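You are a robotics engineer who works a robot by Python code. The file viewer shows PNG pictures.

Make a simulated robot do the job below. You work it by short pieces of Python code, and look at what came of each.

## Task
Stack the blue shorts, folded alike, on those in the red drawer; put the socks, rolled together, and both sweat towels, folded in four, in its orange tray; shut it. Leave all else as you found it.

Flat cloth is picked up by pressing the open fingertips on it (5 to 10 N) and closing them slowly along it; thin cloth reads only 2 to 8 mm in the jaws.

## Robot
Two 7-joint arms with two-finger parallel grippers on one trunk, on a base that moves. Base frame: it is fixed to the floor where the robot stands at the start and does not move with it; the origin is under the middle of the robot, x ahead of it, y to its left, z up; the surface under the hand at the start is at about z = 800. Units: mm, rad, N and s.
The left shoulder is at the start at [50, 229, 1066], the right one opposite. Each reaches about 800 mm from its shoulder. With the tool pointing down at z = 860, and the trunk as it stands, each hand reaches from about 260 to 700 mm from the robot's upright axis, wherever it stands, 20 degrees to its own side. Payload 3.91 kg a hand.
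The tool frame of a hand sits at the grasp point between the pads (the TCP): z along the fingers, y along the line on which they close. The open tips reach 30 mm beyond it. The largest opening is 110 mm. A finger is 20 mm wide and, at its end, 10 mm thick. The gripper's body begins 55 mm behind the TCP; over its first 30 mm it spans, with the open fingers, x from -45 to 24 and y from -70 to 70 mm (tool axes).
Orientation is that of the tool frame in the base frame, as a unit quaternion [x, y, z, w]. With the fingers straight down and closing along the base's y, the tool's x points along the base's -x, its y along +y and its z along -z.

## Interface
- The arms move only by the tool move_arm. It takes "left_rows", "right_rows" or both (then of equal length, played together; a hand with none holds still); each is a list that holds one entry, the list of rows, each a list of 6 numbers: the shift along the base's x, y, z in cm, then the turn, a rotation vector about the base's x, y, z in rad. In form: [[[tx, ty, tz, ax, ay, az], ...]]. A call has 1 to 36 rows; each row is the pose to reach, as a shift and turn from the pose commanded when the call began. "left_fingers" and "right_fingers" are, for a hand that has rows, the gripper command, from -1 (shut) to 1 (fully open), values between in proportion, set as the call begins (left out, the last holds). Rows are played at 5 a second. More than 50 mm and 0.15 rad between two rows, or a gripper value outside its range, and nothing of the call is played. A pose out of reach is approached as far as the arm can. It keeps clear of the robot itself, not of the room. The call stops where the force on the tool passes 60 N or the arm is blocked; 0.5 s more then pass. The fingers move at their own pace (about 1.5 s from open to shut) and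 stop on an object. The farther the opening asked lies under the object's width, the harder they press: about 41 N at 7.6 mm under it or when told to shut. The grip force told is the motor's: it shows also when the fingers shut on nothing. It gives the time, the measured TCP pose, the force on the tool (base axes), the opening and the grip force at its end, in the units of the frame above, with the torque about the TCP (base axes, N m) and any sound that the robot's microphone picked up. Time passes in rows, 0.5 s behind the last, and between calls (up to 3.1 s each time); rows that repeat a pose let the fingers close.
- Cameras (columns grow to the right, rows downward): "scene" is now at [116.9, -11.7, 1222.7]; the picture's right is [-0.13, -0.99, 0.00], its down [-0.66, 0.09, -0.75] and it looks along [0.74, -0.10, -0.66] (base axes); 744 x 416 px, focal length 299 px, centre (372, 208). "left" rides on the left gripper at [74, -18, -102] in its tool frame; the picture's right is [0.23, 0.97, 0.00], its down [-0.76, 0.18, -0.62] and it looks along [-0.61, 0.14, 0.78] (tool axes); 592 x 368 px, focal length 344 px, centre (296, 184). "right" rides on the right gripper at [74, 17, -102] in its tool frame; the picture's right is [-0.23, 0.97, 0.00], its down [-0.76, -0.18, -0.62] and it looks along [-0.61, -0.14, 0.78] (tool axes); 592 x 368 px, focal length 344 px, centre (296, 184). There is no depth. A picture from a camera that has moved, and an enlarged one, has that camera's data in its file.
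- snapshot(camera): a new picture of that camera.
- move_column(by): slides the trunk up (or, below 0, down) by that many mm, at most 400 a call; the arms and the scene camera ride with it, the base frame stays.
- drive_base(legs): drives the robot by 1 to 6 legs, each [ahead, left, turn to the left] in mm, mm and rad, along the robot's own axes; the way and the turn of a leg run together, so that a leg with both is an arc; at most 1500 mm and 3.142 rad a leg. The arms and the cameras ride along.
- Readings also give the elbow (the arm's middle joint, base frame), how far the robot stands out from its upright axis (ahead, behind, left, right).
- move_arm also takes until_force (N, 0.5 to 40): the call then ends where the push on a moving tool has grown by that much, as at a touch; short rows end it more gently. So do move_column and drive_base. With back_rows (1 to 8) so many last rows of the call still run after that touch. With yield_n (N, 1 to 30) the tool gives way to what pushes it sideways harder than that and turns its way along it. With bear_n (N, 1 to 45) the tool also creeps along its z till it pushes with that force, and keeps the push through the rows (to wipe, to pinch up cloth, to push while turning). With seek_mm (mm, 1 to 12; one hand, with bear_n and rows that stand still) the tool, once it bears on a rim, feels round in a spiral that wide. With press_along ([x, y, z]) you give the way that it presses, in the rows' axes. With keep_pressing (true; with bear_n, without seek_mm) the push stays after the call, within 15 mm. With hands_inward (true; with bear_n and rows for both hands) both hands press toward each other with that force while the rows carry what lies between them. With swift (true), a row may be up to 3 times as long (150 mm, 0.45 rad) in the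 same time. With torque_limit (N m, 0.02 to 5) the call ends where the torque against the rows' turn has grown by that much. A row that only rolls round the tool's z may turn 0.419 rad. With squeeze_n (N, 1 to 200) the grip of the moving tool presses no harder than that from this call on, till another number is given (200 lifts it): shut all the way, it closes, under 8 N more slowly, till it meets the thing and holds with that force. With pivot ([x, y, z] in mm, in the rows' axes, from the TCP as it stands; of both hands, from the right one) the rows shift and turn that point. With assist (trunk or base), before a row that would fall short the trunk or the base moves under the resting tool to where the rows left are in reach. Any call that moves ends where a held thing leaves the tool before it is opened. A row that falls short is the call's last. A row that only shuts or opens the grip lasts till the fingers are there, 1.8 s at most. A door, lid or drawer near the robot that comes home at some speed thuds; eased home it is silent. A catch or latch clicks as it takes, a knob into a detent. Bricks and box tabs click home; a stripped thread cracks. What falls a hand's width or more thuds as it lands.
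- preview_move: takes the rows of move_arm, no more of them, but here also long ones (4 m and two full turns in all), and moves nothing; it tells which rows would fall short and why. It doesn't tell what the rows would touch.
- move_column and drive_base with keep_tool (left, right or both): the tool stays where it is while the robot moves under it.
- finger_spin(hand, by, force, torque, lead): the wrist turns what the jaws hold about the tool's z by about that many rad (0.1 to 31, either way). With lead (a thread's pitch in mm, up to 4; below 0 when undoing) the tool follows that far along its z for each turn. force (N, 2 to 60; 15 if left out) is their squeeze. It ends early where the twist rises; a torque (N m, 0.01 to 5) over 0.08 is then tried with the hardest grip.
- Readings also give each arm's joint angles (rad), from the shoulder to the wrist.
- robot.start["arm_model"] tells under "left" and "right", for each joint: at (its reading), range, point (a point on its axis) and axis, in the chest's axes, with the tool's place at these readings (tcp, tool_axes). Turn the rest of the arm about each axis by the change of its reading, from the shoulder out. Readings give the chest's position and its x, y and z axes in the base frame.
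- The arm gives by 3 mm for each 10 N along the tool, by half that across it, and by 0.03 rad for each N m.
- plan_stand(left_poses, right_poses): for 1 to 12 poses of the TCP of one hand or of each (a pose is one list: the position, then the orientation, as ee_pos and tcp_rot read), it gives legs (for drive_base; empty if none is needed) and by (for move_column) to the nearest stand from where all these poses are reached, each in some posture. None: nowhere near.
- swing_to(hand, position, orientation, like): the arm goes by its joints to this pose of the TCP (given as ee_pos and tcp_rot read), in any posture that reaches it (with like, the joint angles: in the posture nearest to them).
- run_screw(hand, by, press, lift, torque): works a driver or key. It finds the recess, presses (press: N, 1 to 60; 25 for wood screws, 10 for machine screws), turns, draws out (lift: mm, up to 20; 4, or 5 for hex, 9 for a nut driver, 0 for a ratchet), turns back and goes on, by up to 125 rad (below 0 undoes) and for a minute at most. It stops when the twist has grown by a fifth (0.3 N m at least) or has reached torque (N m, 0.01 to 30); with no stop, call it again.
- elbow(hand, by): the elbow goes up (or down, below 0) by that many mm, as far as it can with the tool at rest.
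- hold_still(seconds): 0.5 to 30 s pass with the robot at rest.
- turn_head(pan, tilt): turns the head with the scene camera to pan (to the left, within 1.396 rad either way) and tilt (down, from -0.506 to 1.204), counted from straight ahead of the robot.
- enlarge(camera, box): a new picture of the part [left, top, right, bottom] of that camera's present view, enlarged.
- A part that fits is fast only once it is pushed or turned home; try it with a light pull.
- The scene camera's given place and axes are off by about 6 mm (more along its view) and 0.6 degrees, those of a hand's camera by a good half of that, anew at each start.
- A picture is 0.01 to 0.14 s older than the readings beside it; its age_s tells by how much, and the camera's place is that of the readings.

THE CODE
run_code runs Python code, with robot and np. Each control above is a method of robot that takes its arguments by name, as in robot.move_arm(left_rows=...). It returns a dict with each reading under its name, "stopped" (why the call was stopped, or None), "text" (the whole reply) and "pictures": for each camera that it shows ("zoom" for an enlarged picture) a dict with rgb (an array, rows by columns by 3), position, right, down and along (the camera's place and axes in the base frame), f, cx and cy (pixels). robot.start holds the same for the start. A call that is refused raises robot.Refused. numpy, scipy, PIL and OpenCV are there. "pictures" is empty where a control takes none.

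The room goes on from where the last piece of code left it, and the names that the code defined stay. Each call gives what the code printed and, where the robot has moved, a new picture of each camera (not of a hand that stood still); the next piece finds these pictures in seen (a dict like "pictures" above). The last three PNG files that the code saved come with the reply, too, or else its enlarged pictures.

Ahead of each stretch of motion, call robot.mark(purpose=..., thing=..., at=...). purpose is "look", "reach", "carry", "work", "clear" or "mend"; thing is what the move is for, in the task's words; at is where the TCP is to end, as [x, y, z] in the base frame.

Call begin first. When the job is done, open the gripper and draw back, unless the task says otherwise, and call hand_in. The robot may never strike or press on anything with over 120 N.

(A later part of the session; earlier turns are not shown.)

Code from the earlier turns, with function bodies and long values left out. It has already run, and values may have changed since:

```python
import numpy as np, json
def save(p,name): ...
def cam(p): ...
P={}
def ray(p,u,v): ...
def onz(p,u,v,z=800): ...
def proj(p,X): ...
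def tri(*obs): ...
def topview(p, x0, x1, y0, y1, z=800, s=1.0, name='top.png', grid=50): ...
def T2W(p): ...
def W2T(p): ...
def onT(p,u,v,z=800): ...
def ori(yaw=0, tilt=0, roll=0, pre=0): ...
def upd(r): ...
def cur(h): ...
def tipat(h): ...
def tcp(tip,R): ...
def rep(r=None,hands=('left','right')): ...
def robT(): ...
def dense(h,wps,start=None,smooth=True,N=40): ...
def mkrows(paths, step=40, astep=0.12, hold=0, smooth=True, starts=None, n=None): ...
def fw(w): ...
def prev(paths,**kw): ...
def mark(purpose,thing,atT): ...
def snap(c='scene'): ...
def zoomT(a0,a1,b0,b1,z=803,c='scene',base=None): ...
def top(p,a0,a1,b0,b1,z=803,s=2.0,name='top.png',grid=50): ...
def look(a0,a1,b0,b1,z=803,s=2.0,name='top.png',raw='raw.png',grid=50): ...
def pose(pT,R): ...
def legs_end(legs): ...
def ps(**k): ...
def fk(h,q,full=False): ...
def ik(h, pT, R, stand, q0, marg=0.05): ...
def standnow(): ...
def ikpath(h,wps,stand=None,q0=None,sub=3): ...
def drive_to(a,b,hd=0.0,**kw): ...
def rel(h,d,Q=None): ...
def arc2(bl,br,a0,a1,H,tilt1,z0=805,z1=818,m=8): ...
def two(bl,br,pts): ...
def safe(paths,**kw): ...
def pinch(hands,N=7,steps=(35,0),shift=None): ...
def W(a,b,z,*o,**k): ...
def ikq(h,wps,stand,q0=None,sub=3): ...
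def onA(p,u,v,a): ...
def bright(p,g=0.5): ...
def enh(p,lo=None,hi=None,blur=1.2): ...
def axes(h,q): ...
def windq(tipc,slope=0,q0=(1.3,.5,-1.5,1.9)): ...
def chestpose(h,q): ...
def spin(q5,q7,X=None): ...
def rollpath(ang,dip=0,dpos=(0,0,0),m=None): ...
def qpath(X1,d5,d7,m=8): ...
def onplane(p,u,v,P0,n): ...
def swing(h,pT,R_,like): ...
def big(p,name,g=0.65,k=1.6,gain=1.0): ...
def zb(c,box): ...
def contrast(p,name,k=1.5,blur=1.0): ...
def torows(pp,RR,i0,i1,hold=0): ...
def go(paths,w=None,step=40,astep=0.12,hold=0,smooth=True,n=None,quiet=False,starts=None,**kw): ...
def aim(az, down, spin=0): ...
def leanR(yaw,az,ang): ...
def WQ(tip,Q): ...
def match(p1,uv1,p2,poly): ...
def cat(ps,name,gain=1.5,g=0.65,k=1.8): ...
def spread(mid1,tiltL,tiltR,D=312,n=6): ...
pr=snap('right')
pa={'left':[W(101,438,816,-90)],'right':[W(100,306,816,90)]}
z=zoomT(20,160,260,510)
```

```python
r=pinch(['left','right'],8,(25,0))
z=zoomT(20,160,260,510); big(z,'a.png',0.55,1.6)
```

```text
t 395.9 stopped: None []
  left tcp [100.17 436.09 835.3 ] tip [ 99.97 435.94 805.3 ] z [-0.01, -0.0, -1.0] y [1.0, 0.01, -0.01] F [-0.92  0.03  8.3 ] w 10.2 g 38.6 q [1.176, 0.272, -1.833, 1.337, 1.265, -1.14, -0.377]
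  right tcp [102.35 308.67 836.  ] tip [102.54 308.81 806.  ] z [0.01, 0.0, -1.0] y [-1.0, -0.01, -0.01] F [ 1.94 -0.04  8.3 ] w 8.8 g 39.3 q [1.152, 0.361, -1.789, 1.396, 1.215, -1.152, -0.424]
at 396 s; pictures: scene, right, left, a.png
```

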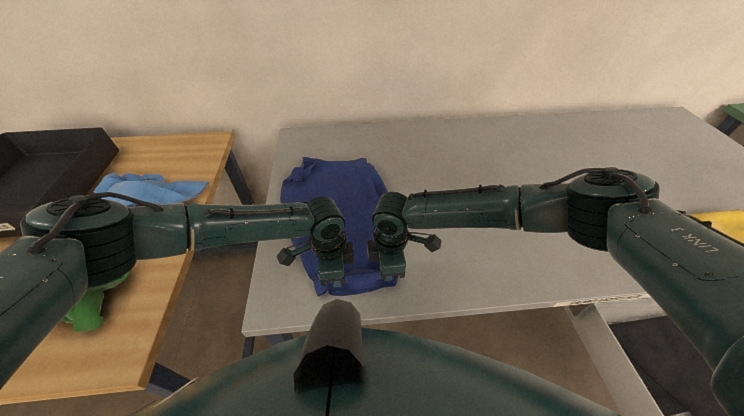

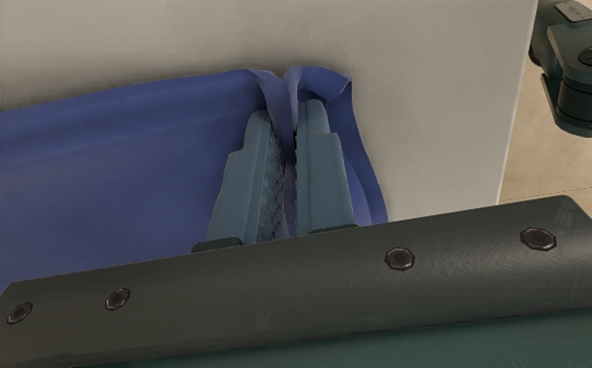

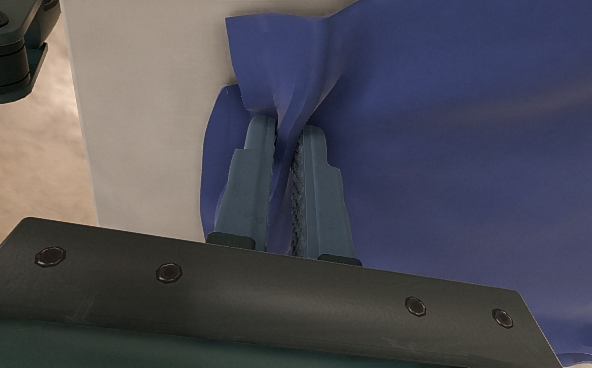

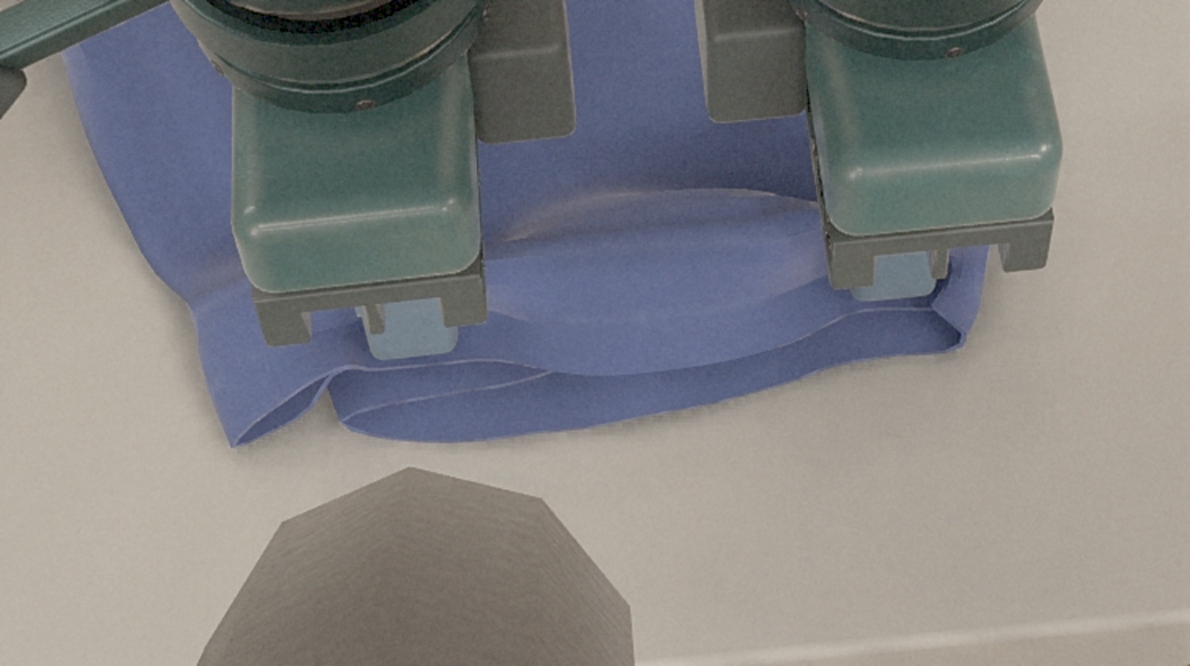

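```python
pa={'left':[W(103,437,830,-90),W(135,438,930,-90)],'right':[W(103,308,830,90),W(135,307,930,90)]}
mark('carry','blue shorts',tuple(W(330,437,1330,-90)[0]))
r=go(pa,step=[12,28])
z=zb('scene',[270,130,430,300]); big(z,'a.png',0.55,1.6)
```

```text
t 397.6 stopped: None []
  left tcp [135.05 438.94 956.5 ] tip [135.04 439.02 926.5 ] z [-0.0, 0.0, -1.0] y [1.0, -0.01, -0.0] F [ 0.75 -1.28 -0.4 ] w 10.2 g 37.5 q [1.388, 0.326, -1.726, 1.449, 1.421, -1.34, -0.422]
  right tcp [134.68 306.14 956.8 ] tip [134.63 306.18 926.8 ] z [-0.0, 0.0, -1.0] y [-1.0, 0.01, 0.0] F [ 0.94  1.5  -0.8 ] w 8.8 g 38.7 q [1.356, 0.415, -1.679, 1.504, 1.384, -1.365, -0.445]
at 398 s; pictures: scene, right, left, a.png
```

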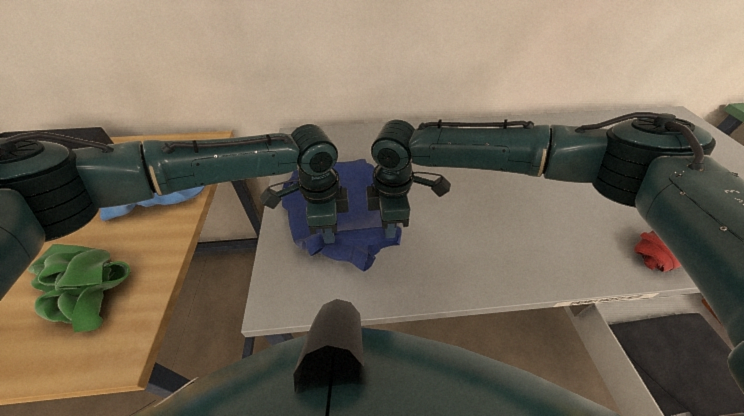

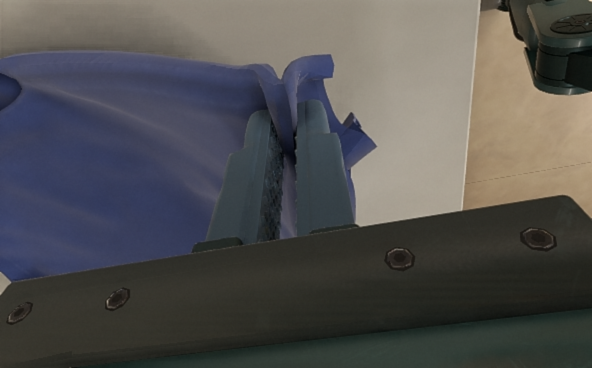

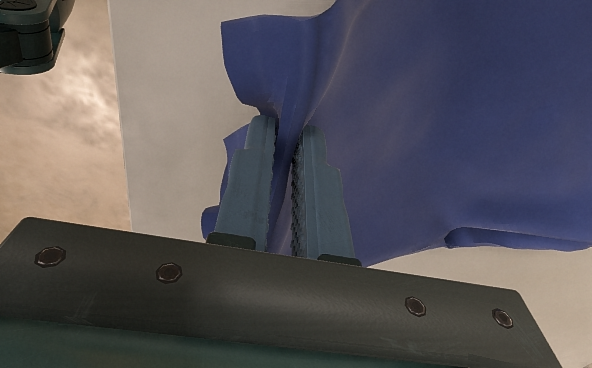

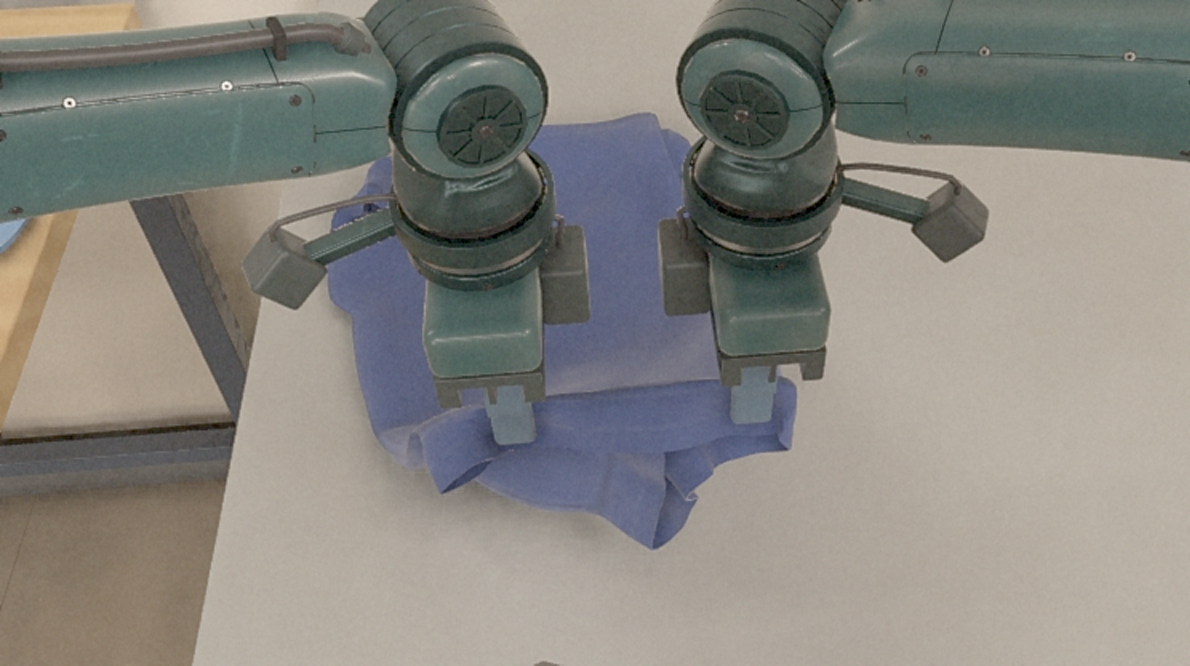

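```python
d=131
pts=[(120,255,898),(106,200,850),(98,165,822)]
pa={'left':[W(a,b+d,z_,-90) for a,b,z_ in pts],'right':[W(a,b,z_,90) for a,b,z_ in pts]}
mark('mend','blue shorts',tuple(pa['left'][-1][0]))
r=safe(pa,step=18)
z=zoomT(0,200,100,420); big(z,'a.png',0.55,1.6)
z=look(-40,600,100,620,803,1.2,raw=None)
```

```text
11 rows: every row is in reach
t 400.4 stopped: None []
  left tcp [ 98.53 296.03 852.3 ] tip [ 98.49 295.99 822.3 ] z [-0.0, -0.0, -1.0] y [1.0, 0.0, -0.0] F [ 0.65 -0.18  0.3 ] w 10.2 g 37.9 q [1.159, -0.15, -1.799, 0.963, 1.312, -1.213, -0.363]
  right tcp [ 97.67 165.29 851.6 ] tip [ 97.67 165.29 821.6 ] z [0.0, 0.0, -1.0] y [-1.0, -0.0, 0.0] F [1.17 1.34 0.4 ] w 8.8 g 38.4 q [1.178, 0.745, -1.784, 1.578, 1.248, -1.107, -0.634]
at 400 s; pictures: scene, right, left, a.png, top.png
```

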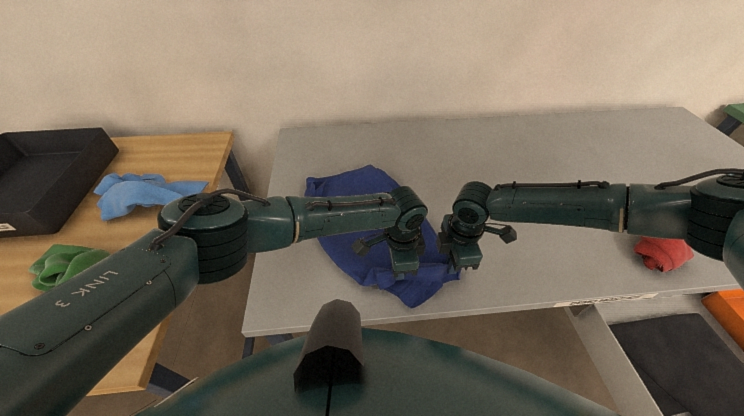

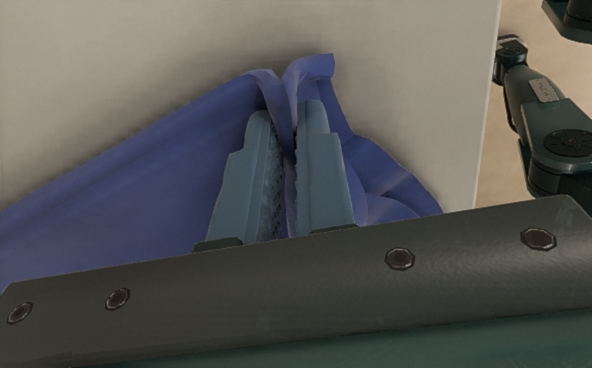

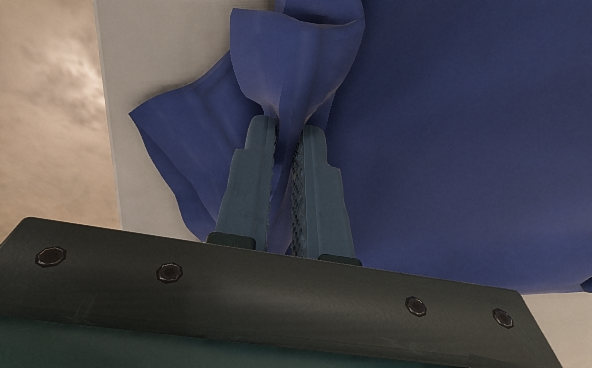

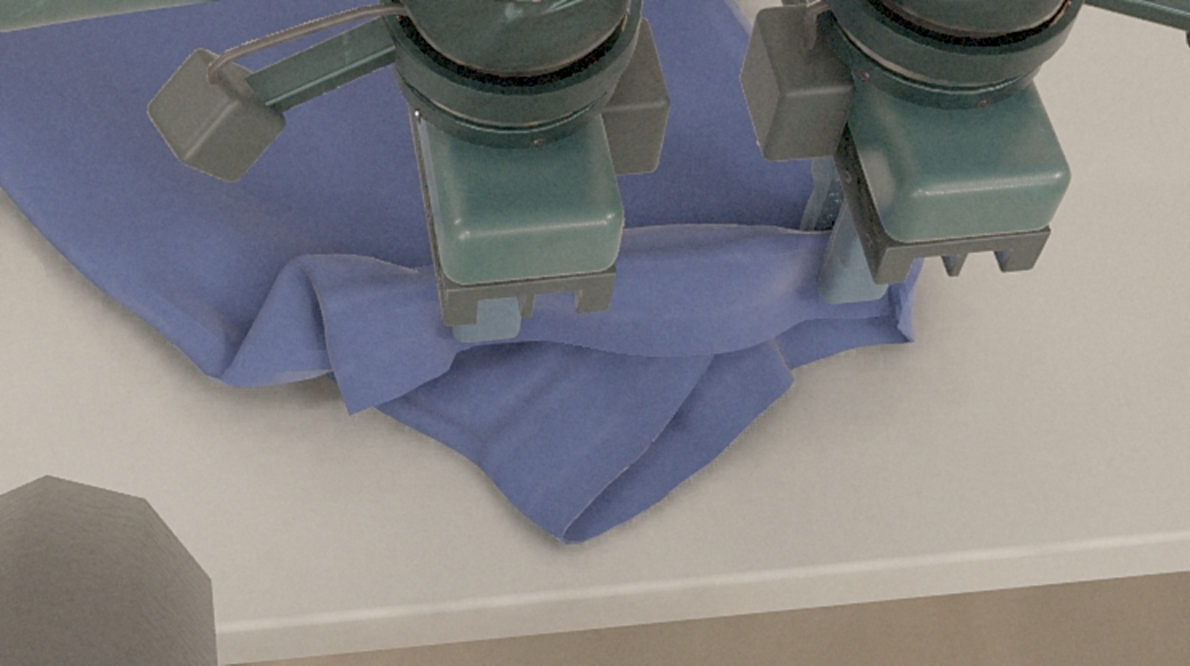

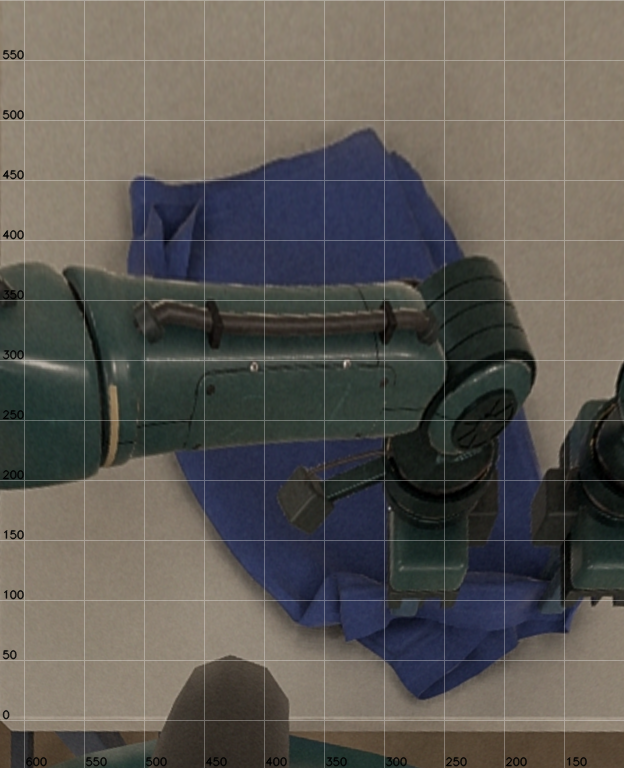

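```python
pts=[(25,163,818)]
pa={'left':[W(a,b+d,z_,-90) for a,b,z_ in pts],'right':[W(a,b,z_,90) for a,b,z_ in pts]}
r=safe(pa,step=14)
z=zoomT(-80,130,100,420); big(z,'a.png',0.55,1.6)
z=look(-80,560,100,620,803,1.2,raw=None)
```

```text
6 rows: every row is in reach
t 402.3 stopped: None []
  left tcp [ 24.54 293.31 847.8 ] tip [ 24.66 293.44 817.8 ] z [0.0, 0.0, -1.0] y [1.0, 0.0, 0.0] F [ 0.72 -0.58  0.2 ] w 10.2 g 37.8 q [1.15, -0.087, -1.869, 1.278, 1.218, -1.227, -0.079]
  right tcp [ 25.1  162.62 848.8 ] tip [ 25.11 162.54 818.8 ] z [0.0, -0.0, -1.0] y [-1.0, -0.0, -0.0] F [1.5 1.2 0.1] w 8.8 g 38.5 q [1.127, 0.876, -1.822, 1.848, 1.091, -1.108, -0.449]
at 402 s; pictures: scene, right, left, a.png, top.png
```

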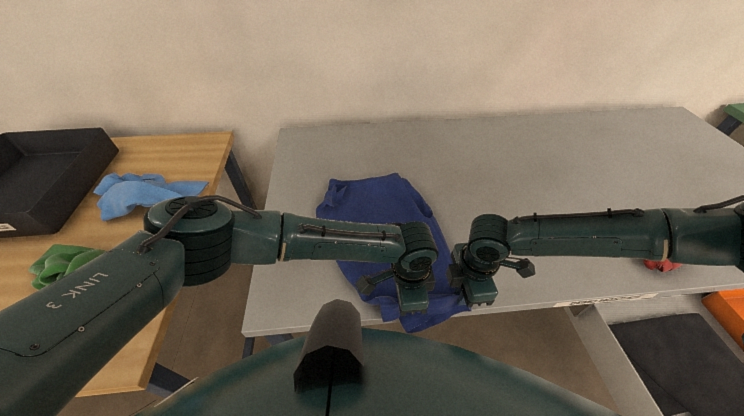

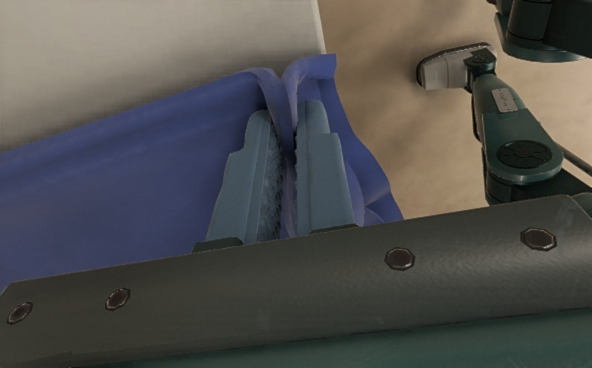

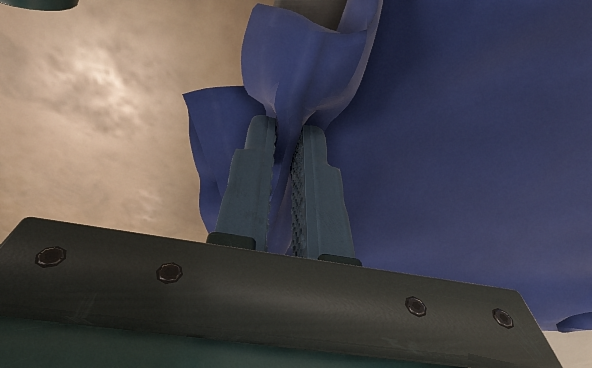

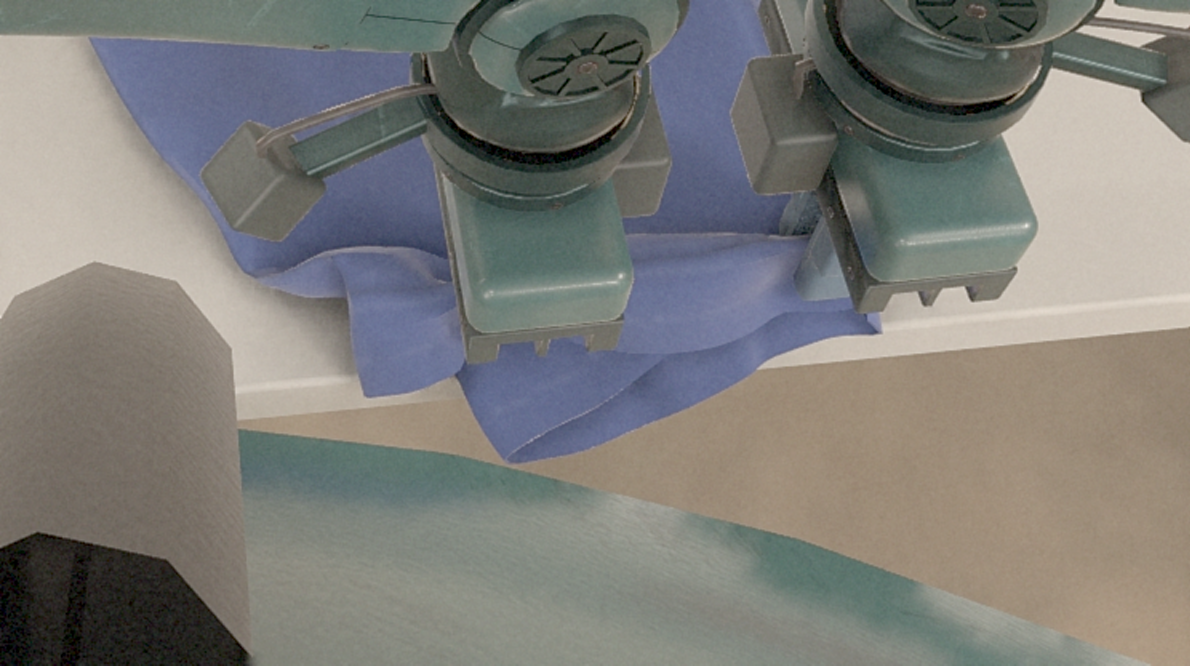

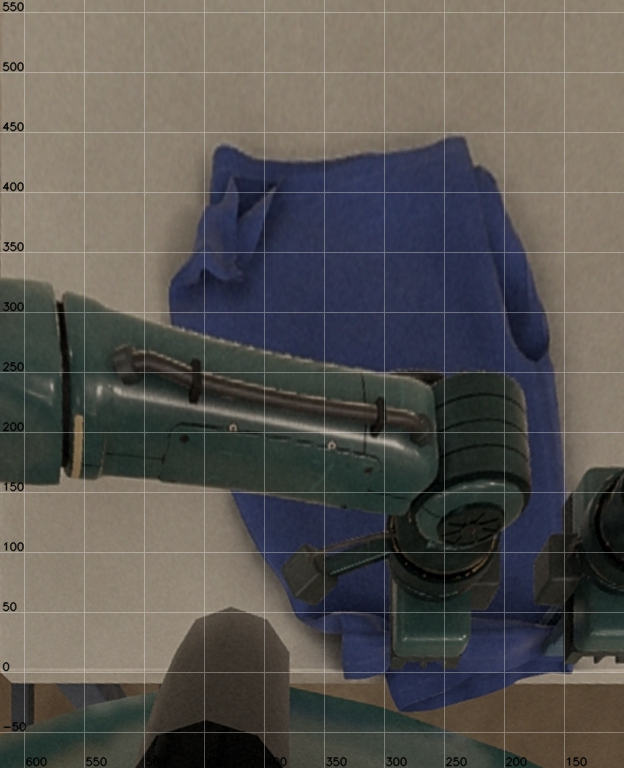

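```python
pa={'left':[W(31,247,819,-90)],'right':[WQ((33,120,826),leanR(90,90,40))]}
for h in pa: ikpath(h,[cur(h)]+pa[h])
r=safe(pa,step=12,astep=0.11)
z=zoomT(-90,130,70,390); big(z,'a.png',0.55,1.6); P['m1']=z; P['m1l']=snap('left')
top(bright(z,0.6),-90,130,70,390,803,3,'top.png',20)
```

```text
left [ 25. 293. 848.] err 0.0 0.000 [1.15, -0.08, -1.87, 1.29, 1.21, -1.23, -0.07] elbow [ -15.  570. 1147.]
left [ 31. 247. 849.] err 0.0 0.000 [1.12, -0.24, -1.85, 1.07, 1.25, -1.23, -0.14] elbow [ -28.  522. 1144.]
right [ 25. 163. 849.] err 0.0 0.000 [1.13, 0.87, -1.82, 1.85, 1.09, -1.11, -0.45] elbow [-104.  -68. 1181.]
right [ 33. 101. 849.] err 0.0 0.000 [0.79, 1.14, -1.47, 1.53, 2.13, -0.81, -1.69] elbow [-189. -115. 1174.]
7 rows: every row is in reach
t 404.1 stopped: None []
  left tcp [ 30.72 245.72 849.7 ] tip [ 30.74 245.47 819.7 ] z [0.0, -0.01, -1.0] y [1.0, -0.0, 0.0] F [ 0.73 -3.83  1.3 ] w 10.0 g 38.2 q [1.117, -0.239, -1.834, 1.065, 1.241, -1.232, -0.154]
  right tcp [ 32.81 102.1  848.1 ] tip [ 32.79 121.39 825.13] z [-0.0, 0.64, -0.77] y [-1.0, 0.0, 0.0] F [ 1.05  4.68 -1.4 ] w 8.5 g 37.3 q [0.831, 1.136, -1.536, 1.525, 2.162, -0.794, -1.698]
at 404 s; pictures: scene, right, left, a.png, top.png
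```

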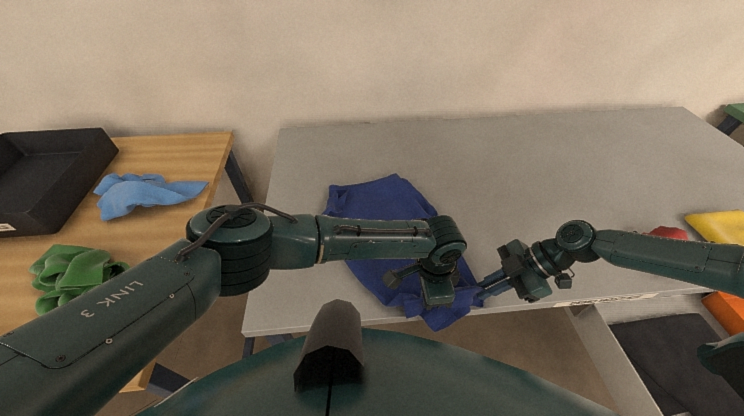

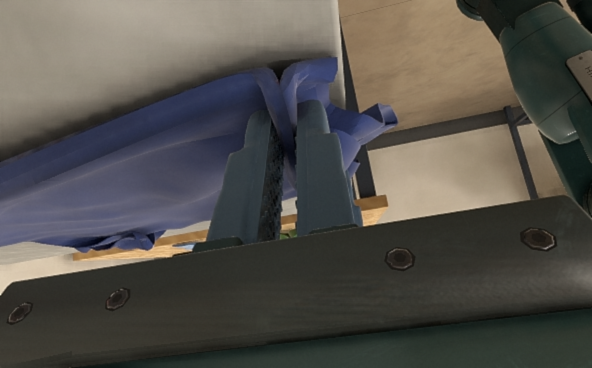

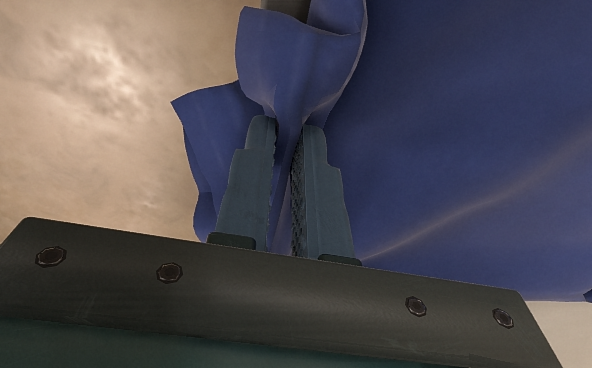

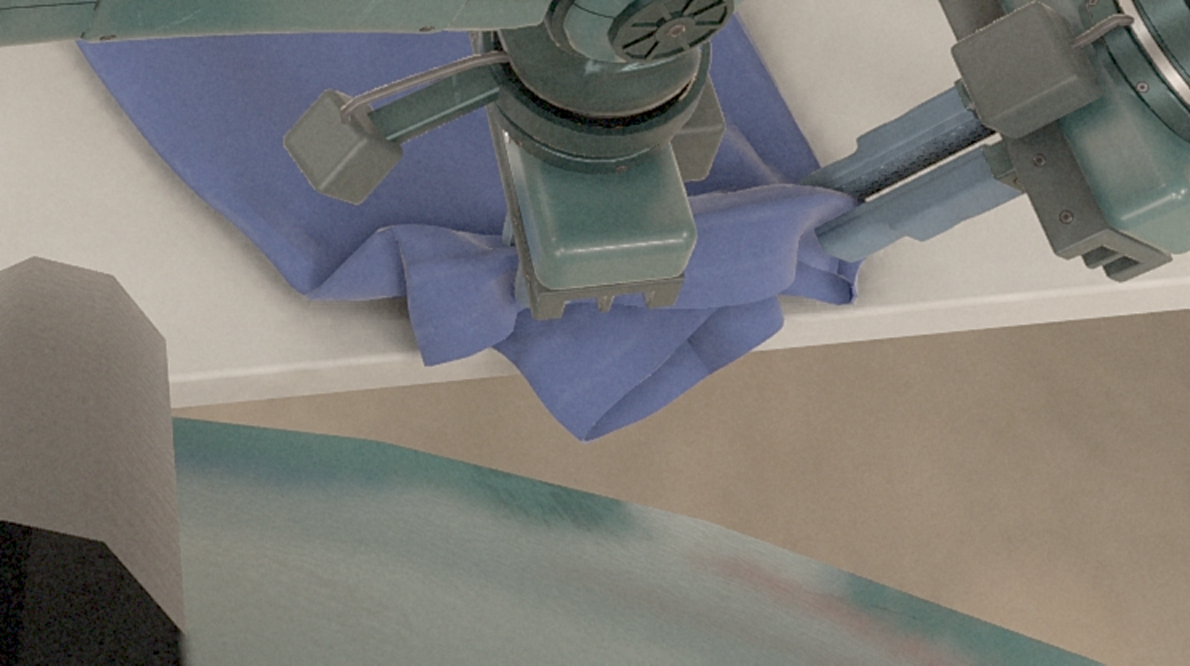

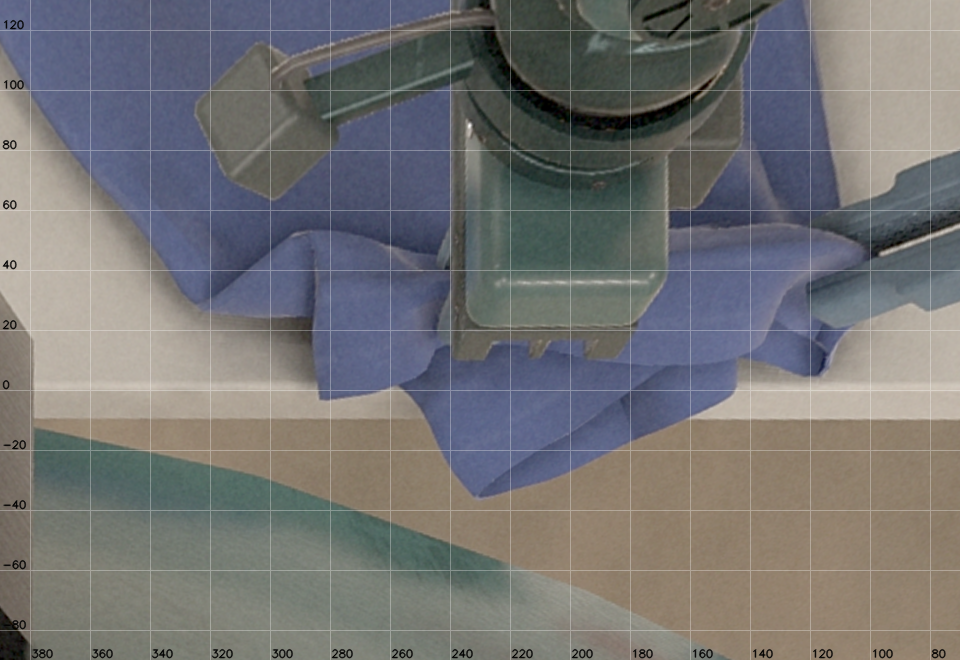

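```python
r=go({'right':[WQ((32,125,824),leanR(90,90,36))]},w={'right':50},n=1,hold=1,quiet=True)
r=go({'right':[WQ((25,95,870),leanR(90,90,25)),WQ((-20,40,900),leanR(90,0,25))]},step=30)
z=zoomT(-90,130,50,390); big(z,'a.png',0.55,1.6); P['m2']=z; P['m2l']=snap('left'); P['m2r']=snap('right')
top(bright(z,0.6),-90,130,50,390,803,3,'top.png',20)
```

```text
t 406.8 stopped: None []
  right tcp [-33.19  39.51 927.6 ] tip [-20.57  39.39 900.38] z [0.42, -0.0, -0.91] y [-0.91, 0.0, -0.42] F [0.87 0.27 0.1 ] w 49.8 g 0.0 q [0.983, 1.56, -1.756, 2.323, 0.503, -0.831, -0.353]
at 407 s; pictures: scene, right, a.png, top.png
```

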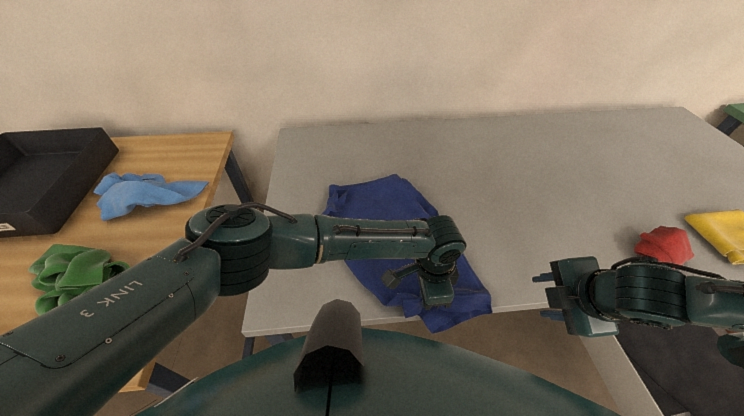

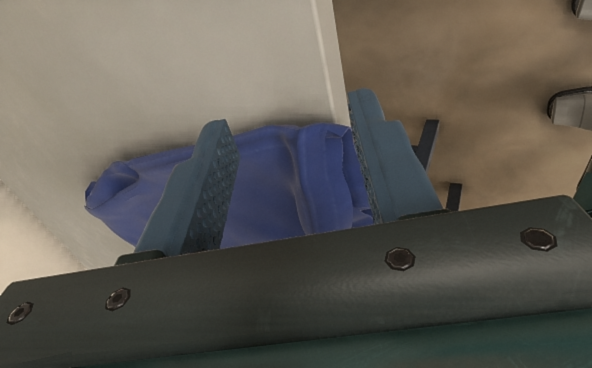

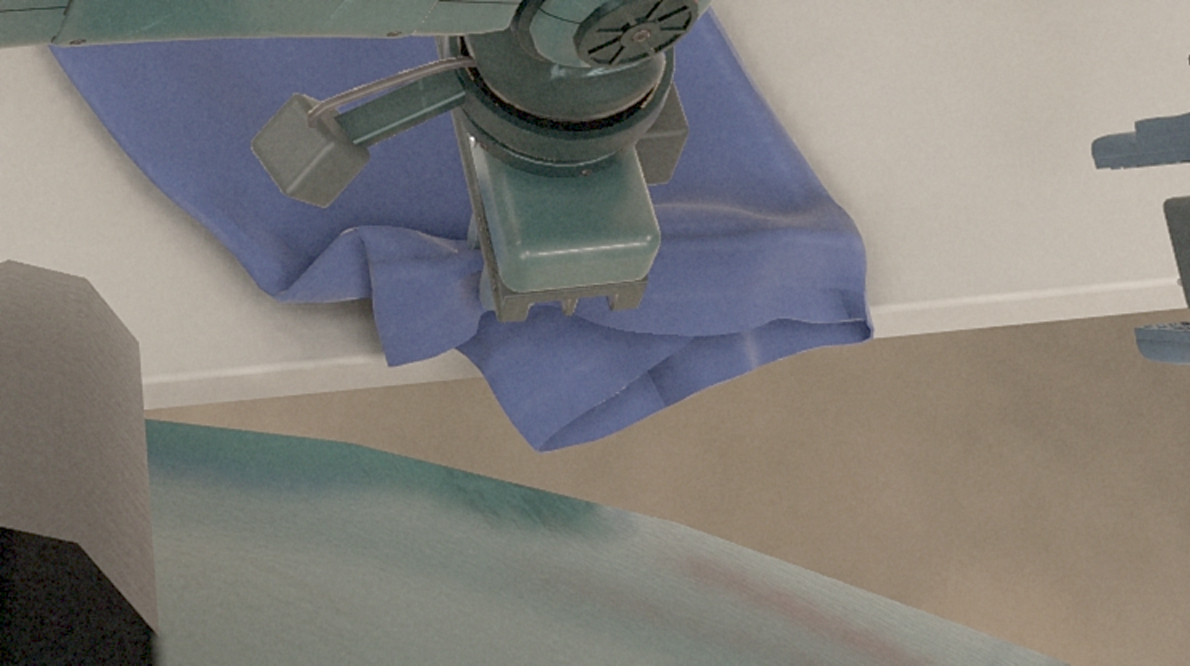

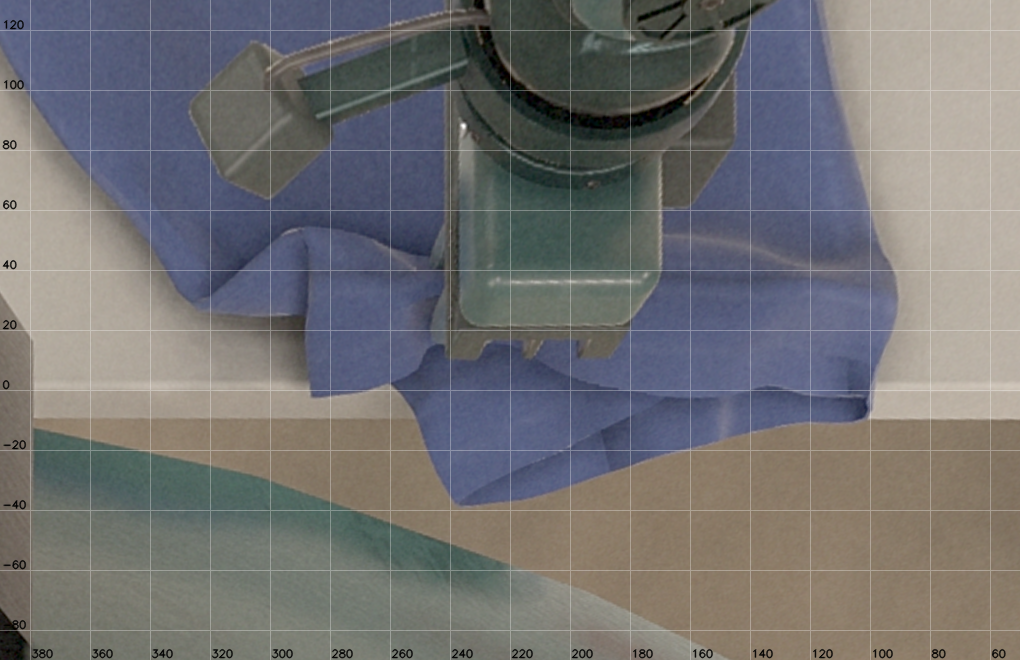

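```python
pa={'left':[W(33,236,858,-86),W(31,205,858,-80),W(27,200,820,-78)]}
ikpath('left',[cur('left')]+pa['left'])
r=safe(pa,step=16)
z=zoomT(-90,130,50,390); big(z,'a.png',0.55,1.6); P['m3']=z; P['m3l']=snap('left'); P['m3r']=snap('right')
top(bright(z,0.6),-90,130,50,390,803,3,'top.png',20)
```

```text
left [ 31. 248. 849.] err 0.0 0.000 [1.12, -0.23, -1.84, 1.08, 1.24, -1.24, -0.14] elbow [ -28.  525. 1142.]
left [ 33. 236. 888.] err 0.0 0.000 [1.18, -0.25, -1.78, 1.12, 1.27, -1.31, -0.05] elbow [ -21.  520. 1161.]
left [ 31. 205. 888.] err 0.0 0.000 [1.07, -0.35, -1.64, 0.96, 1.12, -1.39, -0.02] elbow [ -45.  490. 1140.]
left [ 27. 200. 850.] err 5.7 0.026 [0.93, -0.35, -1.57, 0.9, 0.96, -1.36, -0.04] elbow [ -65.  490. 1108.]
7 rows: left hand would fall short: row 6, 7 (row 6: the arm would meet the robot's body; short by 4.0 mm and 0.0 rad; the last pose is in reach with the trunk moved by -50.0 mm; with assist the robot looks for a place from which the rows are in reach)
Traceback (most recent call last):
  File "code159", line 3, in <module>
    r=safe(pa,step=16)
  File "code20", line 4, in safe
    if 'every row is in reach' not in r['text']: raise RuntimeError('not in reach')
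                                                 ^^^^^^^^^^^^^^^^^^^^^^^^^^^^^^^^^^
RuntimeError: not in reach
at 407 s; pictures: scene
```

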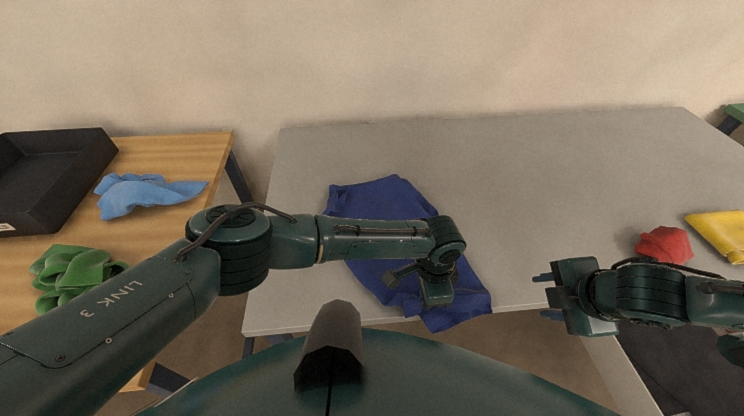

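```python
for st in [(-470,190,0,1276),(-520,190,0,1276),(-500,190,0,1150),(-560,190,0,1150)]:
    print(st)
    ikpath('left',[cur('left'),W(27,200,820,-78),W(-60,240,840,8,50,0,-90),W(-8,235,803,8,78,0,-90),W(100,250,1000,0,40,0,-90),W(130,250,1290,0,35,0,-90)],st)
    ikpath('right',[cur('right'),W(-60,110,820,0,60,0,90),W(-8,115,803,0,78,0,90),W(100,115,1000,0,40,0,90),W(130,115,1290,0,35,0,90)],st)
```

```text
(-470, 190, 0, 1276)
left [ 31. 248. 849.] err 0.0 0.000 [1.2, 0.22, -1.77, 1.13, 1.35, -1.16, -0.58] elbow [-136.  468. 1161.]
left [ 27. 200. 850.] err 0.0 0.000 [1.18, 0.09, -1.76, 1.03, 1.34, -1.19, -0.34] elbow [-134.  426. 1155.]
left [-83. 237. 859.] err 0.0 0.000 [1.06, 0.24, -2.11, 1.82, 0.1, -1.61, 0.61] elbow [-158.  475. 1118.]
left [-37. 231. 809.] err 0.0 0.000 [0.87, 0.02, -2.3, 1.25, -0.27, -1.67, 0.83] elbow [-191.  411. 1066.]
left [  81.  250. 1023.] err 0.0 0.000 [1.54, 0.4, -1.88, 1.72, 0.75, -1.18, 0.03] elbow [-128.  523. 1262.]
left [ 113.  250. 1315.] err 0.0 0.000 [1.97, 0.33, -1.53, 1.38, 1.38, -1.51, -0.52] elbow [-144.  500. 1394.]
right [-33.  40. 928.] err 0.0 0.000 [1.11, 0.76, -1.64, 2.0, 0.66, -1.28, -0.15] elbow [-206. -237. 1169.]
right [-86. 110. 835.] err 0.0 0.000 [0.72, 0.47, -1.9, 1.79, -0.46, -1.46, 0.38] elbow [-236. -162. 1058.]
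right [-37. 115. 809.] err 0.0 0.000 [0.68, 0.32, -1.95, 1.39, -0.75, -1.44, 0.62] elbow [-237. -118. 1038.]
right [  81.  115. 1023.] err 0.0 0.000 [1.26, 0.48, -1.53, 1.75, 0.6, -1.33, -0.2] elbow [-149. -165. 1191.]
right [ 113.  115. 1315.] err 0.0 0.000 [1.76, 0.33, -1.21, 1.41, 1.14, -1.7, -0.59] elbow [-128. -122. 1340.]
(-520, 190, 0, 1276)
left [ 31. 248. 849.] err 0.0 0.000 [1.18, 0.08, -1.7, 0.78, 1.4, -1.18, -0.81] elbow [-184.  424. 1155.]
left [ 27. 200. 850.] err 0.0 0.000 [1.17, -0.07, -1.7, 0.63, 1.4, -1.2, -0.6] elbow [-188.  378. 1153.]
left [-83. 237. 859.] err 0.0 0.000 [1.07, 0.26, -2.02, 1.7, 0.11, -1.48, 0.51] elbow [-208.  482. 1121.]
left [-37. 231. 809.] err 0.0 0.000 [0.87, 0.03, -2.21, 1.12, -0.31, -1.51, 0.79] elbow [-240.  411. 1067.]
left [  81.  250. 1023.] err 0.0 0.000 [1.5, 0.35, -1.82, 1.5, 0.8, -1.1, -0.13] elbow [-173.  507. 1251.]
left [ 113.  250. 1315.] err 0.0 0.000 [1.93, 0.23, -1.51, 1.11, 1.35, -1.46, -0.68] elbow [-183.  469. 1384.]
right [-33.  40. 928.] err 0.0 0.000 [1.16, 0.69, -1.63, 1.82, 0.74, -1.21, -0.26] elbow [-240. -222. 1174.]
right [-86. 110. 835.] err 0.0 0.000 [0.77, 0.45, -1.83, 1.68, -0.4, -1.33, 0.35] elbow [-274. -157. 1066.]
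right [-37. 115. 809.] err 0.0 0.000 [0.72, 0.29, -1.89, 1.26, -0.73, -1.31, 0.63] elbow [-276. -108. 1043.]
right [  81.  115. 1023.] err 0.0 0.000 [1.3, 0.41, -1.54, 1.53, 0.66, -1.22, -0.3] elbow [-188. -146. 1199.]
right [ 113.  115. 1315.] err 0.0 0.000 [1.79, 0.24, -1.26, 1.14, 1.14, -1.59, -0.74] elbow [-173.  -95. 1348.]
(-500, 190, 0, 1150)
left [ 31. 248. 849.] err 0.0 0.000 [1.39, 0.27, -1.65, 1.23, 1.45, -1.39, -0.59] elbow [-151.  482. 1094.]
left [ 27. 200. 850.] err 0.0 0.000 [1.39, 0.13, -1.64, 1.13, 1.44, -1.41, -0.35] elbow [-146.  441. 1092.]
left [-83. 237. 859.] err 0.0 0.000 [1.36, 0.3, -1.98, 2.07, 0.38, -1.7, 0.52] elbow [-157.  493. 1078.]
left [-37. 231. 809.] err 0.0 0.000 [1.22, 0.11, -2.26, 1.69, -0.09, -1.8, 0.72] elbow [-164.  438. 1031.]
left [  81.  250. 1023.] err 0.0 0.000 [1.72, 0.41, -1.71, 1.65, 1.02, -1.28, -0.21] elbow [-161.  525. 1192.]
left [ 113.  250. 1315.] err 0.0 0.000 [2.13, 0.08, -1.44, 0.77, 1.44, -1.63, -0.89] elbow [-189.  424. 1318.]
right [-33.  40. 928.] err 0.0 0.000 [1.4, 0.77, -1.54, 2.06, 1.0, -1.43, -0.25] elbow [-218. -241. 1110.]
right [-86. 110. 835.] err 0.0 0.000 [1.04, 0.53, -1.89, 2.12, -0.16, -1.62, 0.27] elbow [-214. -179. 1005.]
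right [-37. 115. 809.] err 0.0 0.000 [0.99, 0.43, -1.99, 1.81, -0.51, -1.57, 0.44] elbow [-213. -153.  985.]
right [  81.  115. 1023.] err 0.0 0.000 [1.51, 0.46, -1.44, 1.68, 0.87, -1.44, -0.35] elbow [-163. -158. 1136.]
right [ 113.  115. 1315.] err 0.0 0.000 [2.04, 0.1, -1.21, 0.81, 1.23, -1.72, -0.91] elbow [-177.  -52. 1297.]
(-560, 190, 0, 1150)
left [ 31. 248. 849.] err 0.0 0.000 [1.38, 0.09, -1.61, 0.8, 1.47, -1.4, -0.85] elbow [-205.  428. 1091.]
left [ 27. 200. 850.] err 0.0 0.000 [1.38, -0.06, -1.6, 0.66, 1.47, -1.41, -0.64] elbow [-207.  381. 1091.]
left [-83. 237. 859.] err 0.0 0.000 [1.35, 0.33, -1.9, 1.9, 0.38, -1.55, 0.38] elbow [-219.  501. 1077.]
left [-37. 231. 809.] err 0.0 0.000 [1.19, 0.15, -2.15, 1.52, -0.14, -1.61, 0.63] elbow [-227.  448. 1026.]
left [  81.  250. 1023.] err 0.0 0.000 [1.66, 0.32, -1.65, 1.37, 1.03, -1.21, -0.4] elbow [-211.  498. 1176.]
left [ 113.  250. 1315.] err 9.1 0.043 [2.12, -0.21, -1.39, 0.13, 1.37, -1.49, -1.23] elbow [-256.  336. 1308.]
right [-33.  40. 928.] err 0.0 0.000 [1.41, 0.69, -1.53, 1.81, 1.04, -1.37, -0.4] elbow [-261. -221. 1111.]
right [-86. 110. 835.] err 0.0 0.000 [1.06, 0.53, -1.78, 1.97, -0.1, -1.44, 0.2] elbow [-270. -179. 1010.]
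right [-37. 115. 809.] err 0.0 0.000 [0.99, 0.42, -1.87, 1.65, -0.49, -1.38, 0.41] elbow [-270. -149.  986.]
right [  81.  115. 1023.] err 0.0 0.000 [1.51, 0.36, -1.42, 1.39, 0.89, -1.33, -0.51] elbow [-213. -130. 1135.]
right [ 113.  115. 1315.] err 7.0 0.033 [2.1, -0.19, -1.2, 0.13, 1.18, -1.51, -1.26] elbow [-254.   37. 1309.]
at 407 s; pictures: none, as the robot has not moved
```

```python
r=drive_to(-470,200,0.0,keep_tool='both'); rep(r)
pa={'left':[W(33,236,858,-86),W(31,205,858,-80),W(27,200,820,-78)]}
r=safe(pa,step=16)
z=zoomT(-90,130,50,390); big(z,'a.png',0.55,1.6); P['m3']=z; P['m3l']=snap('left'); P['m3r']=snap('right')
top(bright(z,0.6),-90,130,50,390,803,3,'top.png',20)
```

```text
leg [-125.9  -187.27    0.  ] -> (array([-472.49,  200.6 ]), np.float64(0.008362550425749432)) None [560.0, 300.0, 330.0, 490.0]
t 411.9 stopped: None []
  left tcp [ 29.55 246.52 849.4 ] tip [ 29.52 246.39 819.4 ] z [-0.0, -0.0, -1.0] y [1.0, 0.0, -0.0] F [ 0.33 -0.14  0.  ] w 10.0 g 37.6 q [1.208, 0.182, -1.791, 1.093, 1.368, -1.161, -0.579]
  right tcp [-34.67  38.72 926.8 ] tip [-22.17  38.51 899.53] z [0.42, -0.01, -0.91] y [-0.91, 0.01, -0.42] F [0.69 0.13 0.2 ] w 49.8 g 0.0 q [1.124, 0.785, -1.658, 2.007, 0.667, -1.262, -0.155]
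7 rows: every row is in reach
t 413.8 stopped: None []
  left tcp [ 26.83 200.2  849.9 ] tip [ 26.81 200.28 819.9 ] z [-0.0, 0.0, -1.0] y [0.98, 0.21, 0.0] F [0.87 0.27 0.1 ] w 10.0 g 37.3 q [1.178, 0.047, -1.751, 0.979, 1.337, -1.201, -0.351]
at 414 s; pictures: scene, left, a.png, top.png
```

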